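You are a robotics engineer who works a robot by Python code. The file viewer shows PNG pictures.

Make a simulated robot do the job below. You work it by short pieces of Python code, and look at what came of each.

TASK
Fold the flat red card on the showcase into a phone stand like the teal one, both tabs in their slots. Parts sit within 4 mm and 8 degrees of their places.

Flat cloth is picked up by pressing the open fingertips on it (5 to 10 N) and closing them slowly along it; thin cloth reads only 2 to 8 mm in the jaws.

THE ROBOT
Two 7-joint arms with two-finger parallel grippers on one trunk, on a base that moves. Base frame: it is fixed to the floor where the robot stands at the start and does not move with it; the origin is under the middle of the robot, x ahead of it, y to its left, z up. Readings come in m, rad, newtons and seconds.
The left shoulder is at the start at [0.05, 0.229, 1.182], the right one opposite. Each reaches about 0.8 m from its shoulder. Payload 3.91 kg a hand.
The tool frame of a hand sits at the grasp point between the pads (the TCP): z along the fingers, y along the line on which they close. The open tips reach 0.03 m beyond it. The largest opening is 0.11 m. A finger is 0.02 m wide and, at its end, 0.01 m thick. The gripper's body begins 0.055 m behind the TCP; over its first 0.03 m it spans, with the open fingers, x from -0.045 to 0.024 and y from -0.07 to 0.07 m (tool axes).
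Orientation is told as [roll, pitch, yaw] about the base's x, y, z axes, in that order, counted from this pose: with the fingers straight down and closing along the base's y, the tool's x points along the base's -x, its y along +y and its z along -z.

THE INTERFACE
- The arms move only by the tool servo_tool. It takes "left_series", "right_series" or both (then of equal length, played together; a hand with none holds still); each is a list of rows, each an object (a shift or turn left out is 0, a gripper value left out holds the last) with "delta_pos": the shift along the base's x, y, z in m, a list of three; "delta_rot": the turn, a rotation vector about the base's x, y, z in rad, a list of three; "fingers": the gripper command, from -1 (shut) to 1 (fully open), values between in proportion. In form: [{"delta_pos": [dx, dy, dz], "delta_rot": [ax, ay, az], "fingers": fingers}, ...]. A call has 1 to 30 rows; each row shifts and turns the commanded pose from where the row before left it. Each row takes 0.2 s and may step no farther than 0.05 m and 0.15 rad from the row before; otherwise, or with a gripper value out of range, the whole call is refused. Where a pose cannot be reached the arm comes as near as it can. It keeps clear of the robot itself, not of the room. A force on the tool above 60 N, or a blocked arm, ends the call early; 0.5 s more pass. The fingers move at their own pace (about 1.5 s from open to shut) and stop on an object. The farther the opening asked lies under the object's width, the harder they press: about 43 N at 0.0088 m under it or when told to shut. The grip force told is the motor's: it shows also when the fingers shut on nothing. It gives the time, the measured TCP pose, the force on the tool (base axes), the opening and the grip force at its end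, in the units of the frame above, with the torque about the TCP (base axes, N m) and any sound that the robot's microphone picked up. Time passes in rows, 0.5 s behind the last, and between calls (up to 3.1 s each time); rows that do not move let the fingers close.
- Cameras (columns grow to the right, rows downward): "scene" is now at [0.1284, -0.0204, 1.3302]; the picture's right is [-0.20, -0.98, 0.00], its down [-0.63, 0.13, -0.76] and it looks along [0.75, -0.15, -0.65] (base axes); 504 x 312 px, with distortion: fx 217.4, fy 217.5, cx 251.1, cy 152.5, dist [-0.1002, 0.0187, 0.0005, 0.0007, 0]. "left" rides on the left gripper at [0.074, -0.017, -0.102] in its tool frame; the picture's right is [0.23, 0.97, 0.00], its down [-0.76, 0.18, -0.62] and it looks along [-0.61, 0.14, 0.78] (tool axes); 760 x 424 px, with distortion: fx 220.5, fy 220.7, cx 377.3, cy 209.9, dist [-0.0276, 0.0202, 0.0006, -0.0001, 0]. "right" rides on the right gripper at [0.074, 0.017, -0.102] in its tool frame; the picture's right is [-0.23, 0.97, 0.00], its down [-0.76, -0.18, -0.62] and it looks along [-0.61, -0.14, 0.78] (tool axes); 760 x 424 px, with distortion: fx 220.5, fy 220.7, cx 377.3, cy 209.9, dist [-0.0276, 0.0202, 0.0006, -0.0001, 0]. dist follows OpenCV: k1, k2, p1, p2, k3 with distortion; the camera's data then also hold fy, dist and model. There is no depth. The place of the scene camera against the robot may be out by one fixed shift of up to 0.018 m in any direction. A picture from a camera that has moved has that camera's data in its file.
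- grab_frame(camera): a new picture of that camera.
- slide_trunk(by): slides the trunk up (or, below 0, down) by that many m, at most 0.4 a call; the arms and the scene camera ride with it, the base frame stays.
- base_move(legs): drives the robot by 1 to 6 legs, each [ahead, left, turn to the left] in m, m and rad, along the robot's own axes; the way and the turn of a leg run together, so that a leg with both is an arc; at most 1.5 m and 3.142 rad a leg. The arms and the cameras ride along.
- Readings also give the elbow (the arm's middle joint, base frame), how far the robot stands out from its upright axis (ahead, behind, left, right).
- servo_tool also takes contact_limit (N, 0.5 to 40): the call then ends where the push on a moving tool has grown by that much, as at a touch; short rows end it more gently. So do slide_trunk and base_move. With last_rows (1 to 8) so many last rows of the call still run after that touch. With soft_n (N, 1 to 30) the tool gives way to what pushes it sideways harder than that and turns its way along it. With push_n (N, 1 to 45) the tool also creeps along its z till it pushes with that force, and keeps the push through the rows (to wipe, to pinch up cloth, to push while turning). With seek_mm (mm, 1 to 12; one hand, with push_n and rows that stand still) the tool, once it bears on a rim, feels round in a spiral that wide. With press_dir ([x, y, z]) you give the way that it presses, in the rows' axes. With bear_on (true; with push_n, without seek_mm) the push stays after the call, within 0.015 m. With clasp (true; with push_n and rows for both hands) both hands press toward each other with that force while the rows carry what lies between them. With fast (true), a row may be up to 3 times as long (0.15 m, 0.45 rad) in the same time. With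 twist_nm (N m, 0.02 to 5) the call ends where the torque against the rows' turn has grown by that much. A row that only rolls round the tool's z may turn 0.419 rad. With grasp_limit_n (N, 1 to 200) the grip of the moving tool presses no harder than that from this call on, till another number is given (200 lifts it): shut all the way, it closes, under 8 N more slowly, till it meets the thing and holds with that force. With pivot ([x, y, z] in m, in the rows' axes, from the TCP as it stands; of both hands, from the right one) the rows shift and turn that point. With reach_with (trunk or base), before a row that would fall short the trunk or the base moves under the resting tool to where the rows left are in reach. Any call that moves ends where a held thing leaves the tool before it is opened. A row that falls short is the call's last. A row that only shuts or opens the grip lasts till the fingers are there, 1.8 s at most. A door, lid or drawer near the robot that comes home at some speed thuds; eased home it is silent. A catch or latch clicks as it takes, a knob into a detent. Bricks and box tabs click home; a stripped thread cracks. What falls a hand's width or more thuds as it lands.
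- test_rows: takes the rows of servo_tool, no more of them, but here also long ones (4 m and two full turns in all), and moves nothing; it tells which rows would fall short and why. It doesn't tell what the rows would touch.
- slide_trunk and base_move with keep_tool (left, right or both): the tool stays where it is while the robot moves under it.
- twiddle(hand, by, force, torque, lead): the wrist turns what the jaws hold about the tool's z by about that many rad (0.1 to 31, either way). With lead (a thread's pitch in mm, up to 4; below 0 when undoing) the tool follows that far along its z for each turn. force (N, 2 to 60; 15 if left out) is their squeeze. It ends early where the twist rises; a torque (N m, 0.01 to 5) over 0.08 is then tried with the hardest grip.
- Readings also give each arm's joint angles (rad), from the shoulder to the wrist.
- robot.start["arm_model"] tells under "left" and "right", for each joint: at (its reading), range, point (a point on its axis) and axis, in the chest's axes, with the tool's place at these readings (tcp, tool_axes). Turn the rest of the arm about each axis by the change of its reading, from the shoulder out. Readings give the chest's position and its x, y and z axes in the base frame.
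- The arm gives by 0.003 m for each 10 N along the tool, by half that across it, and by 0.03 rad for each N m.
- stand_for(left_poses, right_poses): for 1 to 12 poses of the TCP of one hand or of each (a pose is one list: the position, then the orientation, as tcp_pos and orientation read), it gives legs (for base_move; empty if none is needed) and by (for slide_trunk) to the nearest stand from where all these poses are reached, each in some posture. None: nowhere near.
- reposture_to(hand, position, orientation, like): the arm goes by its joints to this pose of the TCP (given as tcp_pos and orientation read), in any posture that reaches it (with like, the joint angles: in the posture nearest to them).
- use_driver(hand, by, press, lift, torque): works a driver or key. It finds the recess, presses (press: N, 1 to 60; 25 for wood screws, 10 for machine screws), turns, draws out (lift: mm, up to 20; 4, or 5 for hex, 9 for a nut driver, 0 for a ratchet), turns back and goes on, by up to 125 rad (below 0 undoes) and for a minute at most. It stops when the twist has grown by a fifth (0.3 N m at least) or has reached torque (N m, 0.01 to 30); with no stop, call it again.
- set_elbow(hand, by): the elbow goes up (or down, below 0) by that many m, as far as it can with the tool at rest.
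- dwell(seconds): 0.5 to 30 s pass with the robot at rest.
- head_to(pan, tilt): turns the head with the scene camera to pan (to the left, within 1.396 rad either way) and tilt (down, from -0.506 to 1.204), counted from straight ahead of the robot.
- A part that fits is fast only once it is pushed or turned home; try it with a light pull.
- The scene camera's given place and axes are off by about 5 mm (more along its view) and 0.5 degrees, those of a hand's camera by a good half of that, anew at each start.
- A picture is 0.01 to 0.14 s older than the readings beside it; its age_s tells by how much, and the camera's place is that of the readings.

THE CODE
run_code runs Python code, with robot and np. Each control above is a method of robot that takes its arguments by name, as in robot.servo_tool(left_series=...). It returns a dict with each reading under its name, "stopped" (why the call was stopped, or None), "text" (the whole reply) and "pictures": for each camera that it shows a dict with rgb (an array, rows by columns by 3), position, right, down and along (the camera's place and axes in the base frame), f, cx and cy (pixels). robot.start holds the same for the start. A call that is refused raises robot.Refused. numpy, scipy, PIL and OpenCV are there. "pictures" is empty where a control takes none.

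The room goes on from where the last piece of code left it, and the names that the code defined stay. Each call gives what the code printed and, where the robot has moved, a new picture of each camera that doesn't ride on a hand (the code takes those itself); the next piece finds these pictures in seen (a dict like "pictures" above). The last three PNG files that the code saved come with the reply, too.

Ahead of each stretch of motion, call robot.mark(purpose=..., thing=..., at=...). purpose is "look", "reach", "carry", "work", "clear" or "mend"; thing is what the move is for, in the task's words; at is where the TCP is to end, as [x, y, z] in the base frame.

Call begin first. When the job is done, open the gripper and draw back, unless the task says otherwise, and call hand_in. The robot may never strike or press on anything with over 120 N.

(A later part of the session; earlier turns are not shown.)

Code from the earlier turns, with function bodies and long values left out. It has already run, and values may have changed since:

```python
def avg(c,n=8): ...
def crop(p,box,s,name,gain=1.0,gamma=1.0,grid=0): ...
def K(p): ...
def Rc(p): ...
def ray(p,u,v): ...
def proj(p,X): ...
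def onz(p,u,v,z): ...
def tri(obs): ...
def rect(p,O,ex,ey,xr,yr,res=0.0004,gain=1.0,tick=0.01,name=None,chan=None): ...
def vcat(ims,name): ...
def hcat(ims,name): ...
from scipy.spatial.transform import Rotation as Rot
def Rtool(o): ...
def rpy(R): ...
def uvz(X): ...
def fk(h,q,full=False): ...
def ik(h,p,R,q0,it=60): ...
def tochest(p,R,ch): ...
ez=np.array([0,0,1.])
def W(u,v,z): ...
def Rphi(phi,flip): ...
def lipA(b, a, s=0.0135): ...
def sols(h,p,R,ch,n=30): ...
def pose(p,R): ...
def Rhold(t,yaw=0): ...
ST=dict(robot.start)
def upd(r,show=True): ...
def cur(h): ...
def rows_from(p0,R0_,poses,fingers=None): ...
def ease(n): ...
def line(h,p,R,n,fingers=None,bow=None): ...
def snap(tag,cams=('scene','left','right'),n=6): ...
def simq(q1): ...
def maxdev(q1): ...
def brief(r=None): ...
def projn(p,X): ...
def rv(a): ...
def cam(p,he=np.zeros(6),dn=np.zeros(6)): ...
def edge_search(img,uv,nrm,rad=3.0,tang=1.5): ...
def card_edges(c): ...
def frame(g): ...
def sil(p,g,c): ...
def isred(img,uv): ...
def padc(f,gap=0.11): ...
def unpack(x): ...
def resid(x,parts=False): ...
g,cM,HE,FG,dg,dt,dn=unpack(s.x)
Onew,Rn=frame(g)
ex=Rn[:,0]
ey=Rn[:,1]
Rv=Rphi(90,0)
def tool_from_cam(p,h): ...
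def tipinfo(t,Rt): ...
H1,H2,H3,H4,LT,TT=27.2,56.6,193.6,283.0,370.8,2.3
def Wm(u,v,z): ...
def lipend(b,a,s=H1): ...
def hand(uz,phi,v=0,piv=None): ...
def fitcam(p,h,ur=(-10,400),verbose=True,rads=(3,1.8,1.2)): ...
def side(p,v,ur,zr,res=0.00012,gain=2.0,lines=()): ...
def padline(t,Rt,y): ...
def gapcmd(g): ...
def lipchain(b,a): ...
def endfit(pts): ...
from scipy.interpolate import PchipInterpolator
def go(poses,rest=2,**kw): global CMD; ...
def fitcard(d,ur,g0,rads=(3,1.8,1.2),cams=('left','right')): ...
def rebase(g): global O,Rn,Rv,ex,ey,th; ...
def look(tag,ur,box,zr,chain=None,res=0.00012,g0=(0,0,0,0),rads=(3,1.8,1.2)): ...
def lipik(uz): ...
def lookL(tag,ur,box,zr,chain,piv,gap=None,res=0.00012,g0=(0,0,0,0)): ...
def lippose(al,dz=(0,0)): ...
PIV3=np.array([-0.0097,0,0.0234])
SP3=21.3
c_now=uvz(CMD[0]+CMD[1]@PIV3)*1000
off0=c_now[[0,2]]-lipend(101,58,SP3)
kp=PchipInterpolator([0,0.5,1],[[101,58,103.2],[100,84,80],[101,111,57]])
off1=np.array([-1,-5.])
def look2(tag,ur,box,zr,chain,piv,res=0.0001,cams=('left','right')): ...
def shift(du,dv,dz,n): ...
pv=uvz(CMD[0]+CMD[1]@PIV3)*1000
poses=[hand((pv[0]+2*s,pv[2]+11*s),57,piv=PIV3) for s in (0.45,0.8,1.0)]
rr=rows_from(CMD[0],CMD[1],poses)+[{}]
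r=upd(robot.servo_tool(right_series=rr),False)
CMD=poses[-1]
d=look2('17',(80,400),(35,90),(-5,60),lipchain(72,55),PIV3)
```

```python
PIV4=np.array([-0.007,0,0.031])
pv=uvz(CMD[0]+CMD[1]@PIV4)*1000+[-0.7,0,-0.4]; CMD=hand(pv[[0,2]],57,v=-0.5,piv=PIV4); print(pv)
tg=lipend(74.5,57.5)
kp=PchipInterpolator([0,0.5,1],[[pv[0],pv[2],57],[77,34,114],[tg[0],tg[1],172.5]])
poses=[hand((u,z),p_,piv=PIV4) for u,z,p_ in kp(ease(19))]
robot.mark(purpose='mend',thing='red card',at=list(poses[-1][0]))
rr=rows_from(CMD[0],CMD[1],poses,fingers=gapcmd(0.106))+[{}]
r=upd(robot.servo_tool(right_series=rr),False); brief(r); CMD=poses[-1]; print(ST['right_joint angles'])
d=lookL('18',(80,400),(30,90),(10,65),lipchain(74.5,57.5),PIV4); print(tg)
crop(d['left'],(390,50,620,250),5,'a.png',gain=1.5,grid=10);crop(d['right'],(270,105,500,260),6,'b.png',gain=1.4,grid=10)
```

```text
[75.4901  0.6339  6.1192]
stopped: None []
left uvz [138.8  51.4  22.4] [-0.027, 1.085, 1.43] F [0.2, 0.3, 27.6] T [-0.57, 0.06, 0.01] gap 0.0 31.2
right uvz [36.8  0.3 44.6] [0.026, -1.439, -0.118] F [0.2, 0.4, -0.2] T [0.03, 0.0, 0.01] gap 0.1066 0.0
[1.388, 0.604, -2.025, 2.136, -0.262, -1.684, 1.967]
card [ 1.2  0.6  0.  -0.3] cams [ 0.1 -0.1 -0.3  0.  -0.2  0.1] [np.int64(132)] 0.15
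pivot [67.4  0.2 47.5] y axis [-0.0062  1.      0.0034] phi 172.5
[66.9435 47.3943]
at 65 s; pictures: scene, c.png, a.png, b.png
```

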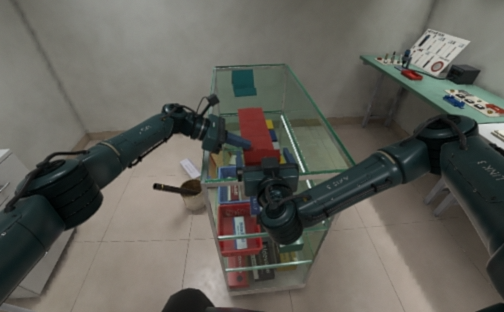

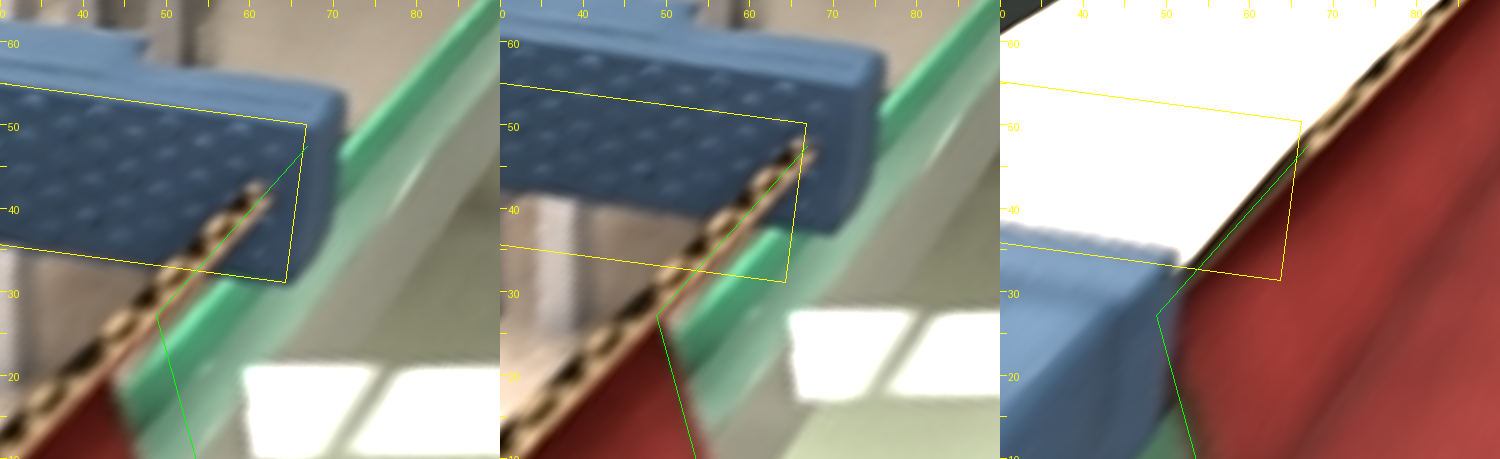

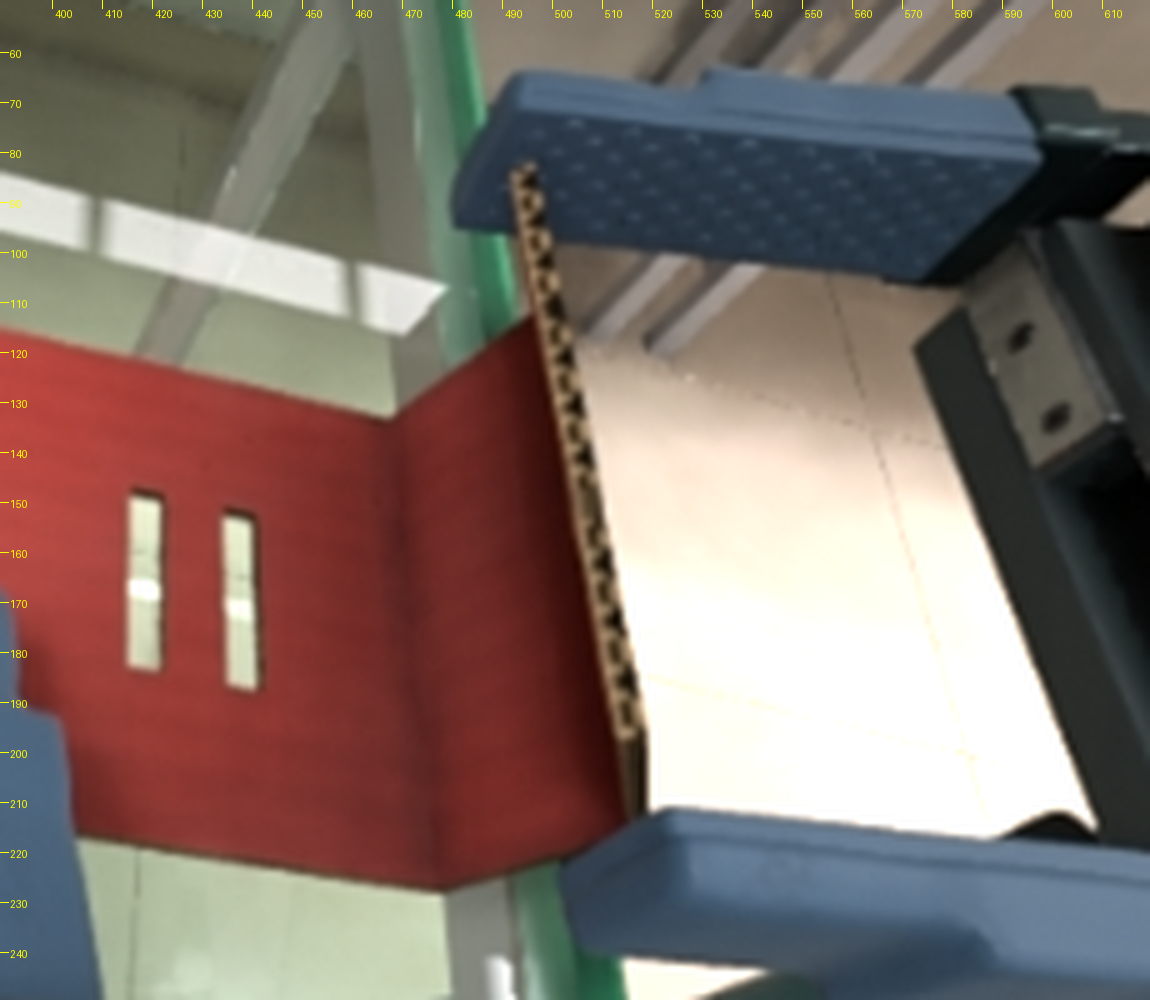

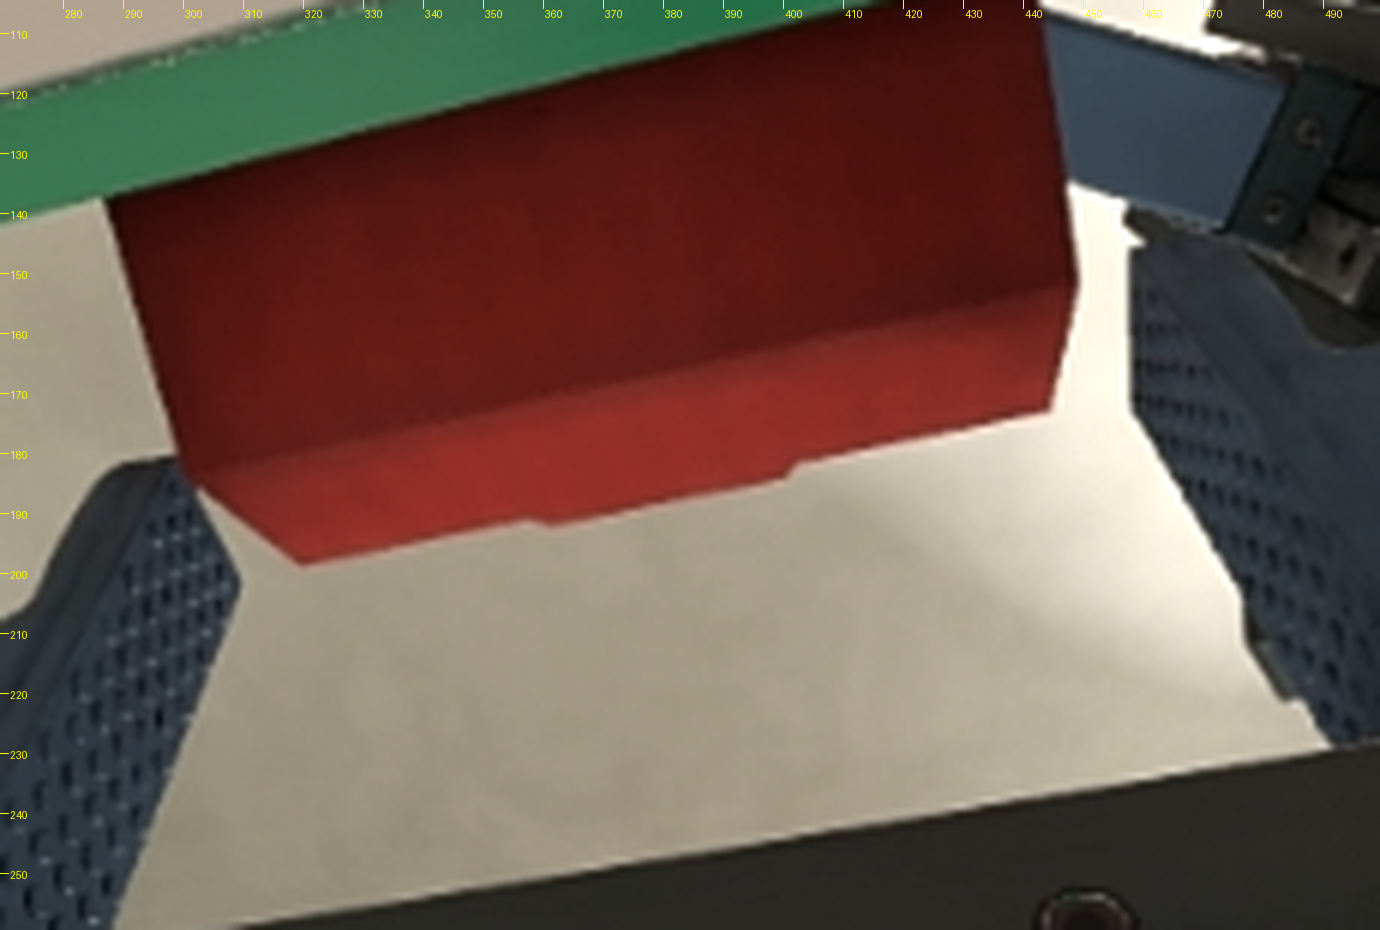

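```python
print('end in tool frame',endfit(np.array([[319.5,198.8],[444.5,172.6]])))
CMD=hand(lipend(74.5,57.5),172.5,piv=PIV4)
KP=PchipInterpolator([132,170,203,225,238.5],[[74.5,57.5],[84,86],[96,107],[108,117],[121.5,117]])
def lippose(al):
    b,a=KP(al); k=min(1,(al-132)/40)*2.0
    return hand(lipend(b,a)+k*np.array([0.3*np.cos(np.radians(b)),-np.sin(np.radians(b))]),172.5-(a+b-132),piv=PIV4)
poses=[lippose(132+(223-132)*s) for s in ease(25)]
print(robot.test_rows(right_series=rows_from(CMD[0],CMD[1],poses+[lippose(238.5)]))['text'])
robot.mark(purpose='reach',thing='red card',at=list(cur('right')[0]))
r=upd(robot.servo_tool(right_series=[dict(fingers=-1),{}],grasp_limit_n=35),False); brief(r)
if 0.085<ST['right_finger_gap']<0.091:
    robot.mark(purpose='work',thing='red card',at=list(poses[-1][0]))
    r=go(poses,rest=3); print(ST['right_joint angles'],KP(223))
    d=look2('19',(95,400),(45,100),(-5,45),lipchain(*KP(223)),PIV4)
    crop(d['left'],(350,50,580,250),5,'a.png',gain=1.8,grid=10);crop(d['right'],(270,105,500,260),6,'b.png',gain=1.8,grid=10)
```

```text
end in tool frame [-7.2321 -0.121  28.0493  0.2614  0.092 ]
every row is in reach
stopped: None []
left uvz [137.6  50.9  22.4] [-0.027, 1.087, 1.43] F [-0.8, -0.5, 28.6] T [-0.63, 0.06, 0.0] gap 0.0 31.0
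right uvz [35.5 -0.3 44.8] [0.038, -1.442, -0.129] F [-0.3, 1.4, 0.1] T [0.0, 0.0, 0.02] gap 0.0888 33.7
stopped: None []
left uvz [137.6  50.8  22.4] [-0.027, 1.085, 1.43] F [-0.4, 0.2, 27.7] T [-0.58, 0.09, -0.01] gap 0.0 31.1
right uvz [82.7 -0.5 38. ] [0.003, 0.151, -0.105] F [0.4, -1.1, 0.2] T [0.21, -0.04, 0.02] gap 0.0888 34.2
[1.541, 0.419, -1.574, 1.204, 1.674, -1.641, 0.892] [106.5988 116.8538]
card [-0.7  0.1  0.  -0.5] cams [ 0.5 -0.1 -0.3  0.1  0.1 -0.2  0.1  0.   2.1  0.  -0.   0.4] [np.int64(110), np.int64(33)] 0.18
pivot vision [85.8 -0.1  7. ] reading [85.6 -0.5  6.3] cmd [85.2 -0.1  6.4] y axis [0.0048 1.     0.005 ] phi 81.2
at 72 s; pictures: scene, c.png, a.png, b.png
```

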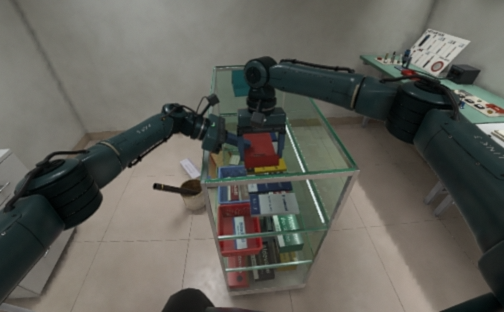

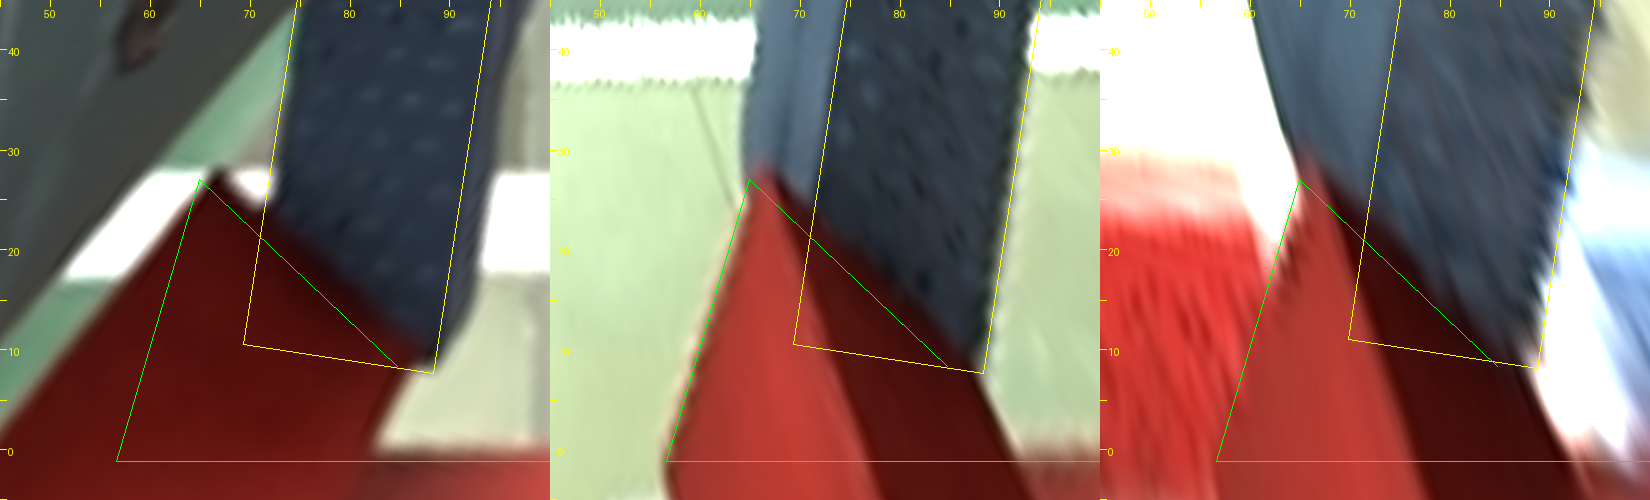

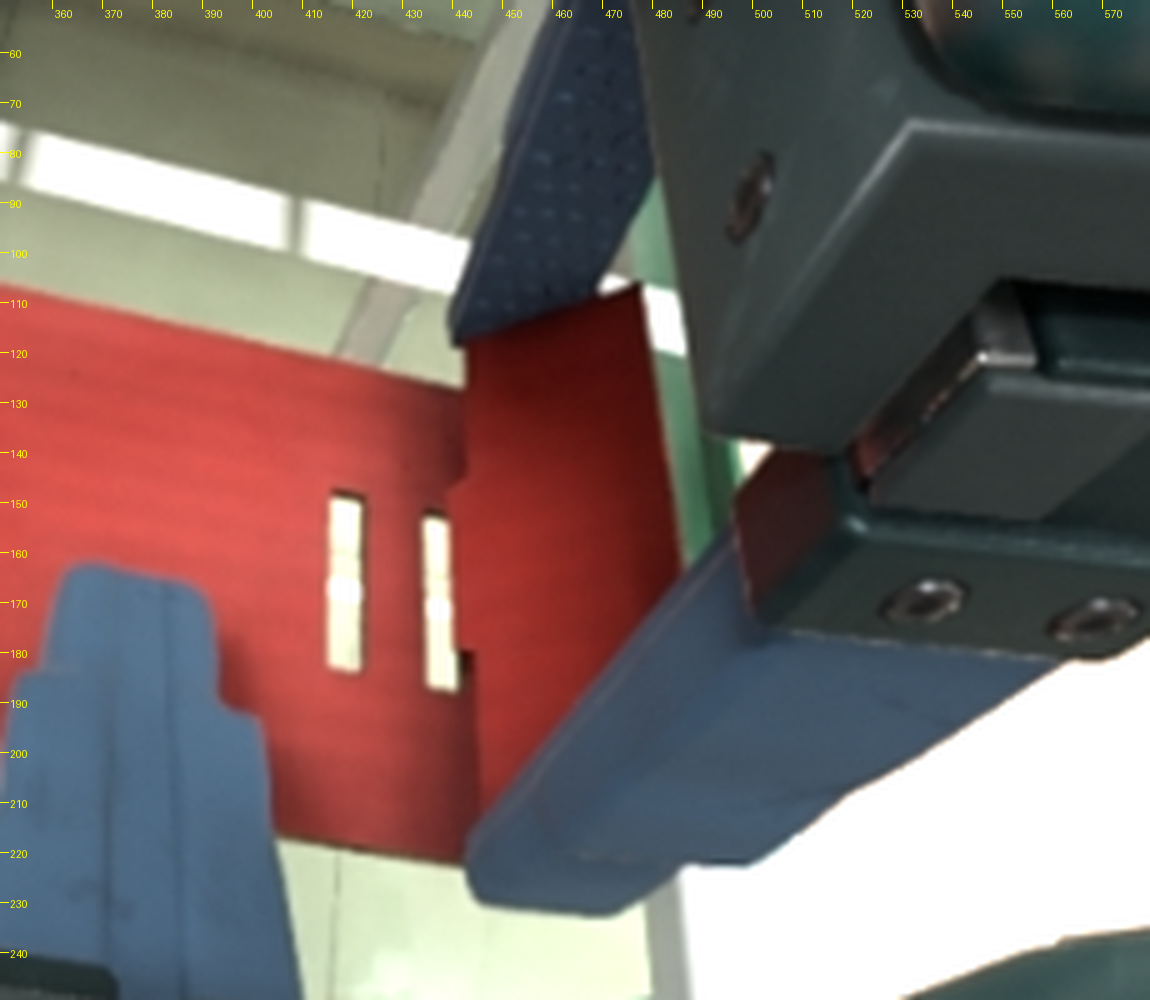

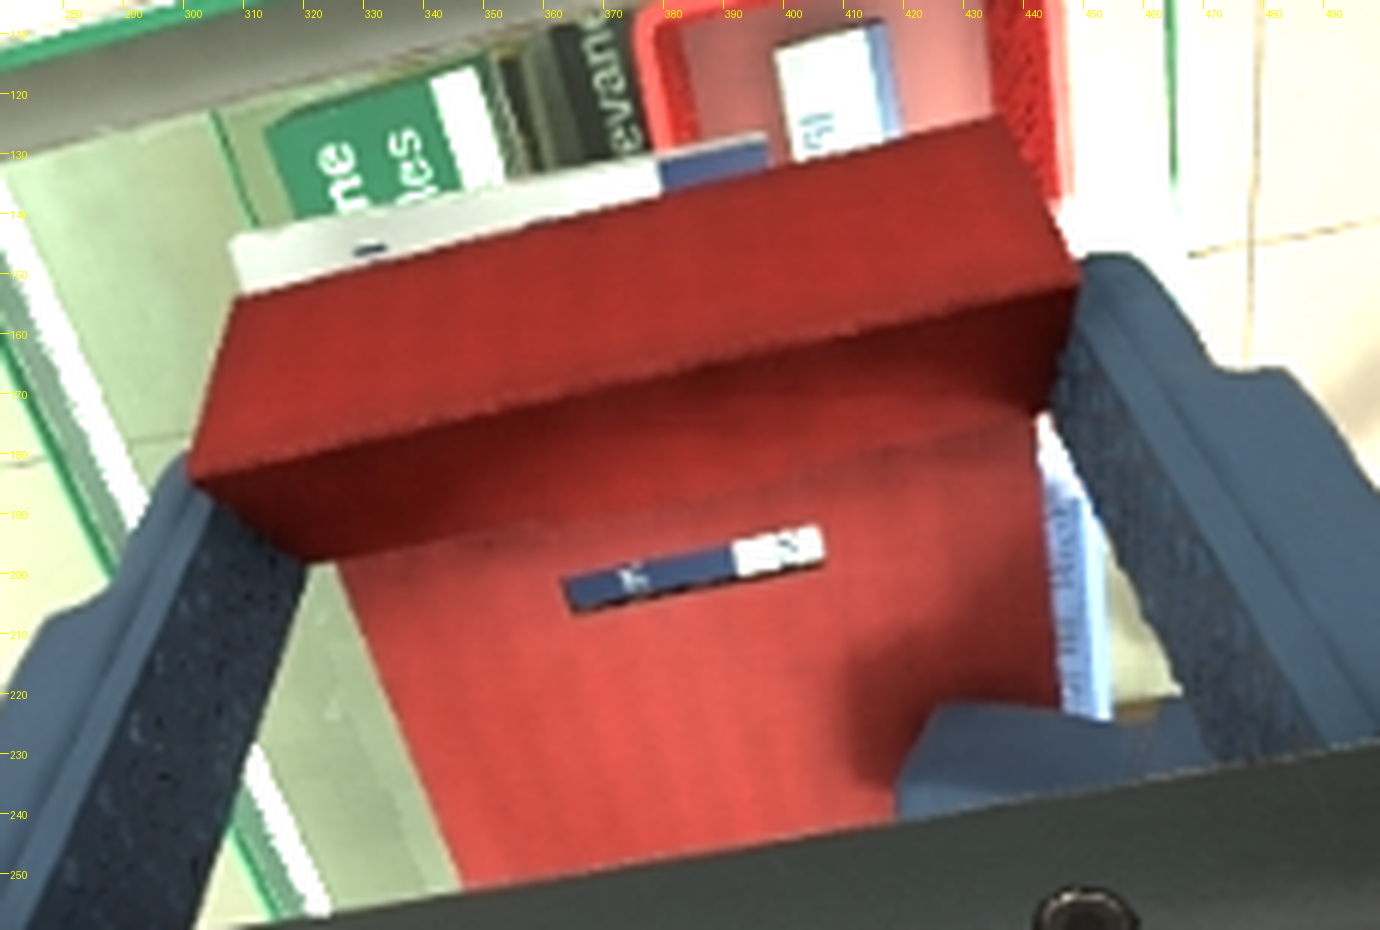

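```python
def turn(pose_,uz,deg):
    c=Wm(uz[0],0,uz[1]); R=Rot.from_rotvec(ey*np.radians(deg)).as_matrix(); return c+R@(pose_[0]-c),R@pose_[1]
poses=[turn(turn(CMD,(66.3,27),2.0*min(1,2.5*s)),(H2,-1.15),16.5*s) for s in ease(12)]
print([np.round(uvz(p+R@PIV4)[[0,2]]*1000,1) for p,R in poses])
robot.mark(purpose='work',thing='tab',at=list(poses[-1][0]))
r=go(poses,rest=3,contact_limit=15); print(r['text'][-600:])
d=look2('20',(98,400),(45,100),(-5,45),lipchain(121.5,117),PIV4)
crop(d['left'],(380,90,520,240),7,'a.png',gain=2,grid=10);crop(d['right'],(280,115,470,240),7,'b.png',gain=1.8,grid=10)
```

```text
[array([85.2,  6. ]), array([85.2,  5.4]), array([85.2,  4.5]), array([85.2,  3.6]), array([85.1,  2.6]), array([85.2,  1.7]), array([85.3,  0.8]), array([85.3, -0.1]), array([85.3, -0.9]), array([85.3, -1.6]), array([85.3, -2.1]), array([85.3, -2.5])]
stopped: None []
left uvz [137.9  50.9  22.4] [-0.03, 1.086, 1.431] F [0.3, -0.5, 26.7] T [-0.62, 0.05, 0.01] gap 0.0 30.9
right uvz [93.4  0.4 30.8] [0.003, 0.471, -0.104] F [-3.0, -0.8, 6.9] T [-0.06, -0.37, -0.03] gap 0.0885 34.5
, 6.9]
right_mean force: [-3.81, -1.27, 6.19]
right_torque: [-0.06, -0.37, -0.03]
right_finger_gap: 0.0885
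right_finger_force: 34.5
right_joint angles: [1.492, 0.168, -1.559, 0.627, 1.791, -1.904, 0.602]
right_elbow: [0.3572, -0.2634, 1.1566]
right joints allow a turn about the tool's z of: [2.443, -3.491]
trunk travel left (down, up): [-0.402, 0.101]
robot x, y, heading: [0.0002, 0.0005, 0.002]
stands out: [0.688, 0.295, 0.295, 0.32]
chest position: [-0.0039, 0.0, 1.1824]
chest axes: [[1.0, 0.0, 0.0036], [0.0, 1.0, -0.0005], [-0.0036, 0.0005, 1.0]]
head pan, tilt: [-0.202, 0.705]
heard: click
card [-1.8 -0.5  0.   3.2] cams [-1.1  0.6  0.1  1.7  4.3 -2.5 -0.6 -0.8  0.8  0.6 -0.7  0.7] [np.int64(92), np.int64(30)] 0.19
pivot vision [86.2 -0.3 -0.7] reading [87.4  0.7 -0. ] cmd [87.1  0.2 -2.5] y axis [0.0089 1.     0.0022] phi 63.0
at 75 s; pictures: scene, c.png, a.png, b.png
```

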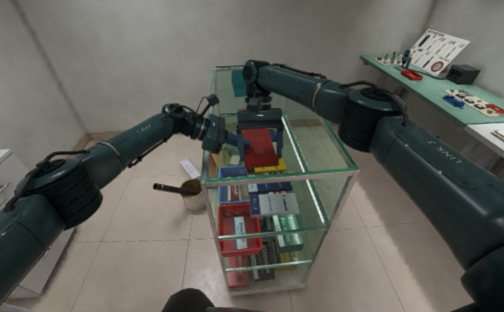

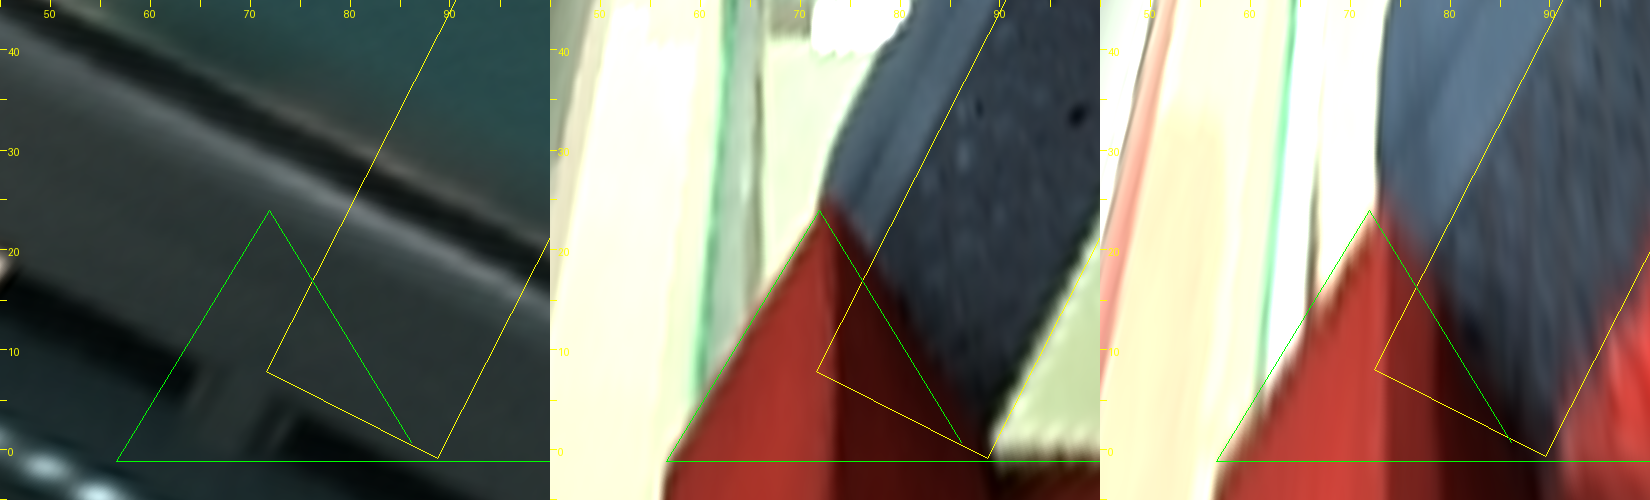

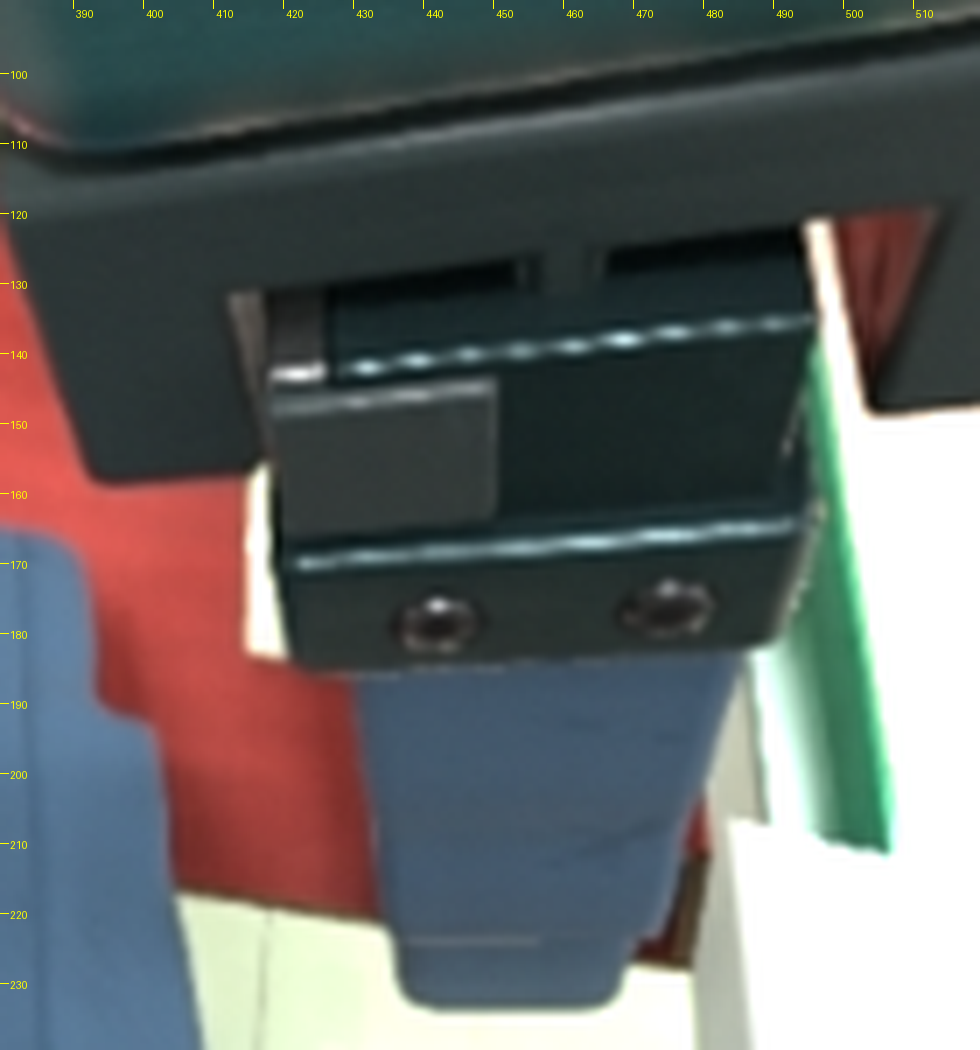

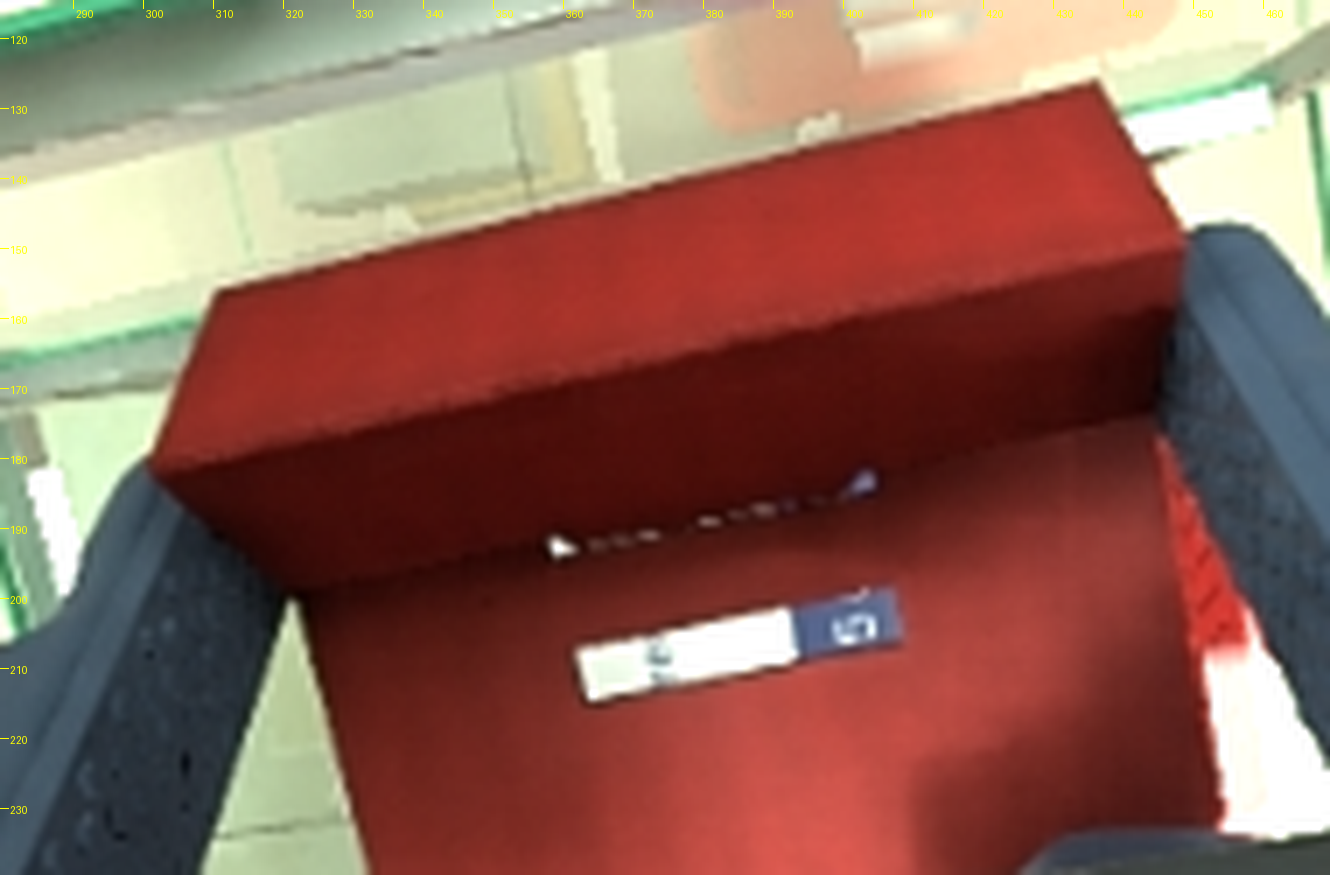

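```python
poses=[turn((CMD[0]+ez*0.0022*s,CMD[1]),(H2,-1.15),-2.0*s) for s in ease(3)]
robot.mark(purpose='work',thing='tab',at=list(poses[-1][0]))
r=go(poses,rest=3); print([l for l in r['text'].split('\n') if 'heard' in l or 'mean' in l])
pv=uvz(CMD[0]+CMD[1]@PIV4)*1000
poses=[hand((pv[0]+(112-pv[0])*s*s,pv[2]+(62-pv[2])*s),65+25*s,piv=PIV4) for s in ease(7)]
rr=[dict(fingers=gapcmd(0.104))]+rows_from(CMD[0],CMD[1],poses)
robot.mark(purpose='clear',thing='red card',at=list(poses[-1][0]))
r=upd(robot.servo_tool(right_series=rr),False); brief(r); CMD=poses[-1]; print([l for l in r['text'].split('\n') if 'heard' in l])
d=look2('21',(98,400),(45,100),(-5,45),lipchain(121.5,117),PIV4)
print('left cam',uvz(d['cl']['position'])*1000)
crop(d['left'],(0,0,760,424),2,'a.png',gain=1.5,grid=50);crop(d['right'],(250,40,760,400),3,'b.png',gain=1.5,grid=20)
```

```text
stopped: None []
left uvz [140.3  50.9  22.4] [-0.028, 1.086, 1.433] F [-0.2, 1.2, 27.3] T [-0.59, 0.08, -0.03] gap 0.0 31.6
right uvz [93.8 -0.3 32.9] [0.002, 0.45, -0.102] F [-1.0, -1.3, 0.3] T [0.07, -0.01, 0.03] gap 0.0887 34.0
['left_mean force: [0.13, 0.39, 27.72]', 'right_mean force: [-0.7, -2.15, -0.01]']
stopped: None []
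left uvz [140.3  50.9  22.4] [-0.028, 1.086, 1.433] F [0.8, 0.4, 27.3] T [-0.61, 0.08, 0.04] gap 0.0 30.8
right uvz [104.9   1.3  93.7] [0.0, -0.002, -0.093] F [0.4, 0.2, 0.6] T [0.01, -0.02, -0.02] gap 0.1037 0.0
[]
card [ 1.2  0.9  0.  -1.9] cams [-0.2  0.1 -0.3  0.  -0.4 -0.5 -0.4 -0.9  0.5  0.3 -0.7  0.4] [np.int64(110), np.int64(66)] 0.17
pivot vision [109.9   0.1  61.7] reading [110.8   0.6  62.7] cmd [110.8  -0.7  62. ] y axis [-0.0059  1.     -0.0008] phi 90.1
left cam [153.6297 104.967  134.9534]
at 79 s; pictures: scene, c.png, a.png, b.png
```

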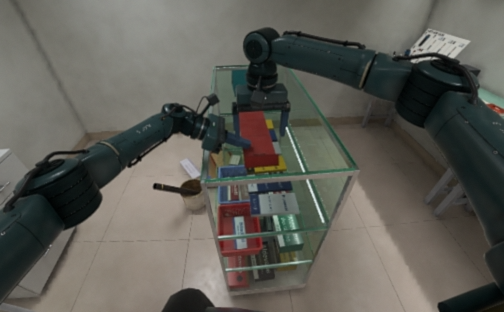

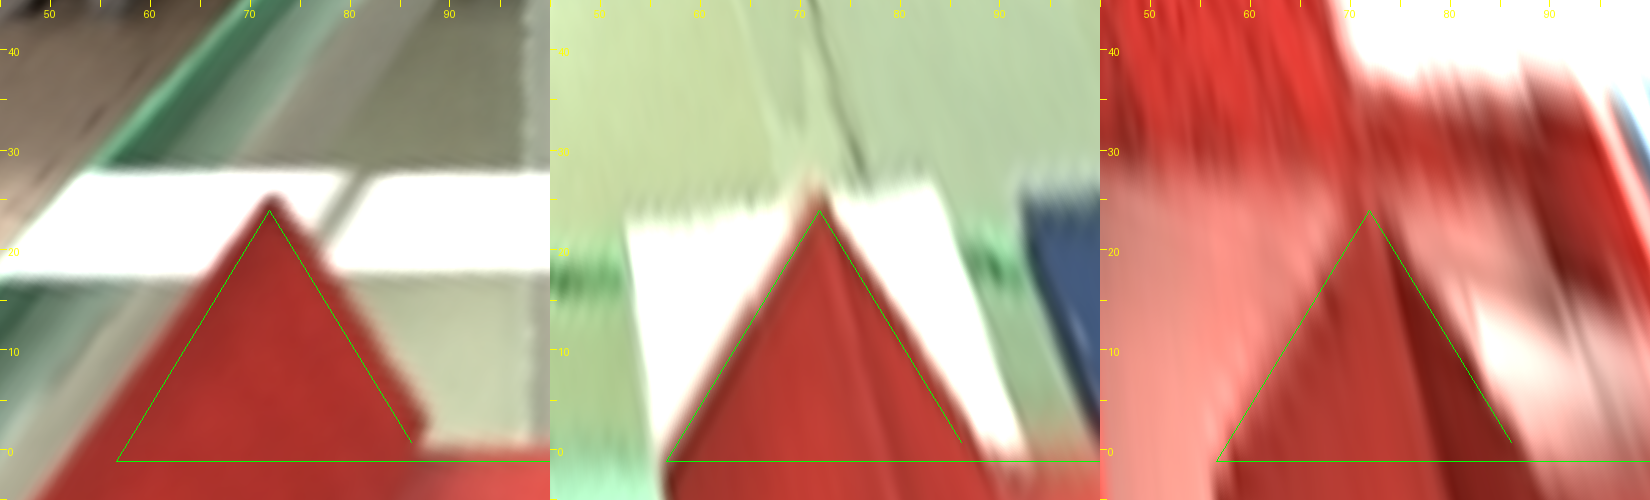

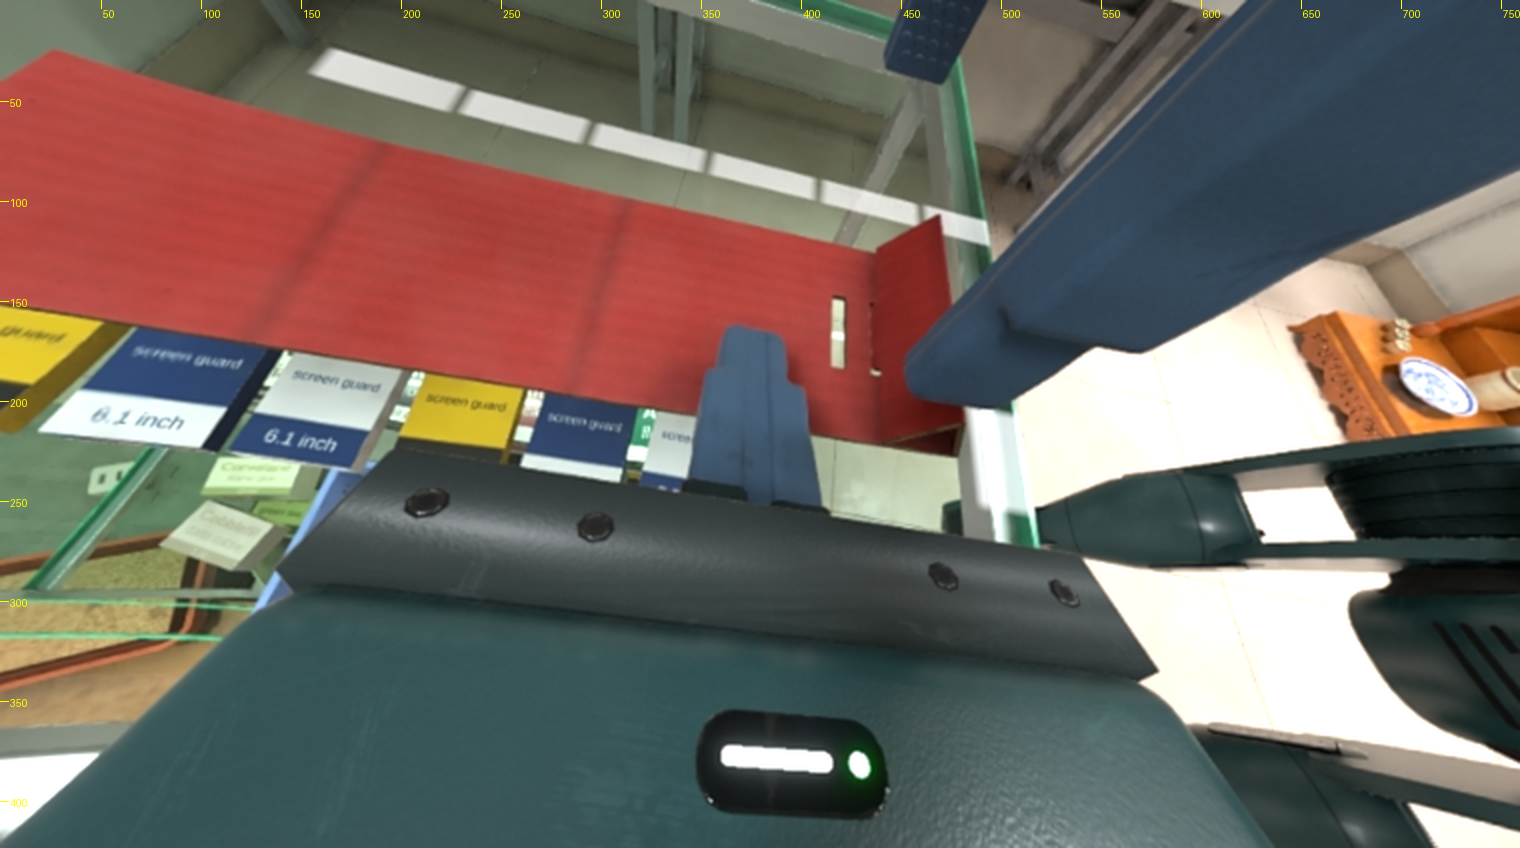

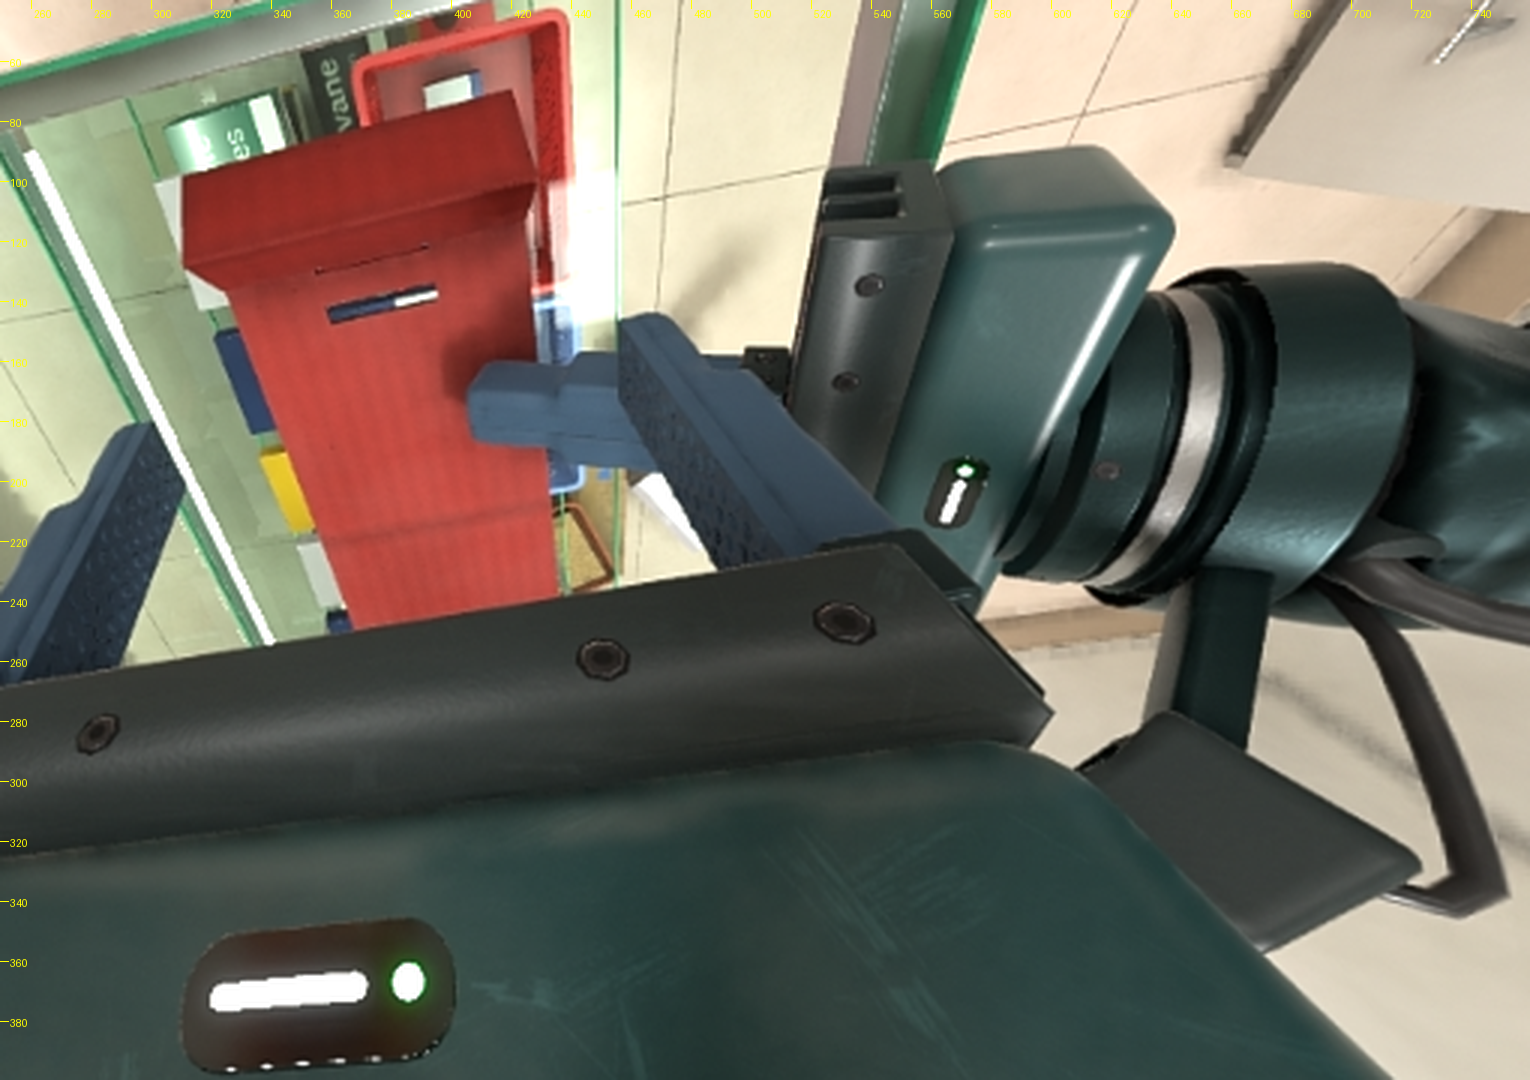

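```python
Rh=Rhold(60)
ph=Wm(152,29,0)-Rh@np.array([-0.01,0,0.03])
pl,_=cur('left'); pr=Wm(160,-25,100)
dl=ph+ez*0.016-pl
ss=np.r_[0,ease(6)]; up=np.minimum(1,ss*2.5); fw=np.clip((ss-0.3)/0.7,0,1)
extra=0.012
rl=[dict(delta_pos=[float(dl[0]*(fw[i+1]-fw[i])),float(dl[1]*(fw[i+1]-fw[i])),float((dl[2]+extra)*(up[i+1]-up[i]))]) for i in range(6)]
rr=line('right',pr,Rv,6,fingers=gapcmd(0.108))
print(robot.test_rows(right_series=rr,left_series=rl)['text'])
robot.mark(purpose='reach',thing='red card',at=list(pr))
r=upd(robot.servo_tool(right_series=rr,left_series=rl),False); brief(r)
if abs(ST['left_ft_force'][2])<2 and uvz(ST['left_tcp_pos'])[2]>0.032:
    r=upd(robot.base_move(legs=[[0.15,-0.01,0.18]],keep_tool='both')); brief(r)
d=snap('22',cams=('left','right'),n=6)
crop(d['left'],(0,0,760,424),1.5,'a.png',gain=1.5,grid=50);crop(d['right'],(0,0,760,424),1.5,'b.png',gain=1.3,grid=50)
```

```text
every row is in reach
stopped: None []
left uvz [151.1  53.9  35.6] [-0.005, 1.047, 1.451] F [0.4, -0.1, 1.1] T [-0.01, 0.0, -0.01] gap 0.0 31.1
right uvz [160.9 -25.7  99.6] [0.0, 0.007, -0.1] F [-0.4, -0.6, 0.1] T [0.02, -0.02, 0.0] gap 0.1078 0.0
time: 85.1
left_tcp_pos: [0.6132, -0.0874, 0.9741]
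left_orientation: [-0.007, 1.043, 1.457]
left_ft_force: [-0.2, 0.6, -0.9]
left_torque: [-0.02, -0.01, 0.0]
left_finger_gap: 0.0
left_finger_force: 31.2
left_joint angles: [1.337, 0.14, -1.597, 1.307, -0.873, 0.757, -1.138]
left_elbow: [0.4546, 0.3124, 1.1108]
right_tcp_pos: [0.6138, -0.1663, 1.0396]
right_orientation: [0.001, 0.004, -0.102]
right_ft_force: [0.4, 0.1, -0.2]
right_torque: [-0.04, 0.02, 0.02]
right_finger_gap: 0.1078
right_finger_force: 0.1
right_joint angles: [1.676, 1.011, -1.543, 1.946, 1.672, -1.658, 1.225]
right_elbow: [0.4666, -0.4283, 1.2005]
trunk travel left (down, up): [-0.402, 0.101]
robot x, y, heading: [0.1533, 0.0031, 0.178]
stands out: [0.536, 0.295, 0.311, 0.543]
chest position: [0.1537, 0.0041, 1.1814]
chest axes: [[0.9837, 0.18, -0.0004], [-0.18, 0.9837, -0.0002], [0.0004, 0.0002, 1.0]]
head pan, tilt: [-0.202, 0.705]
stopped: None []
left uvz [155.3  54.   33.6] [-0.007, 1.043, 1.457] F [-0.2, 0.6, -0.9] T [-0.02, -0.01, 0.0] gap 0.0 31.2
right uvz [163.6 -24.5  99.1] [0.001, 0.004, -0.102] F [0.4, 0.1, -0.2] T [-0.04, 0.02, 0.02] gap 0.1078 0.1
at 85 s; pictures: scene, a.png, b.png
```

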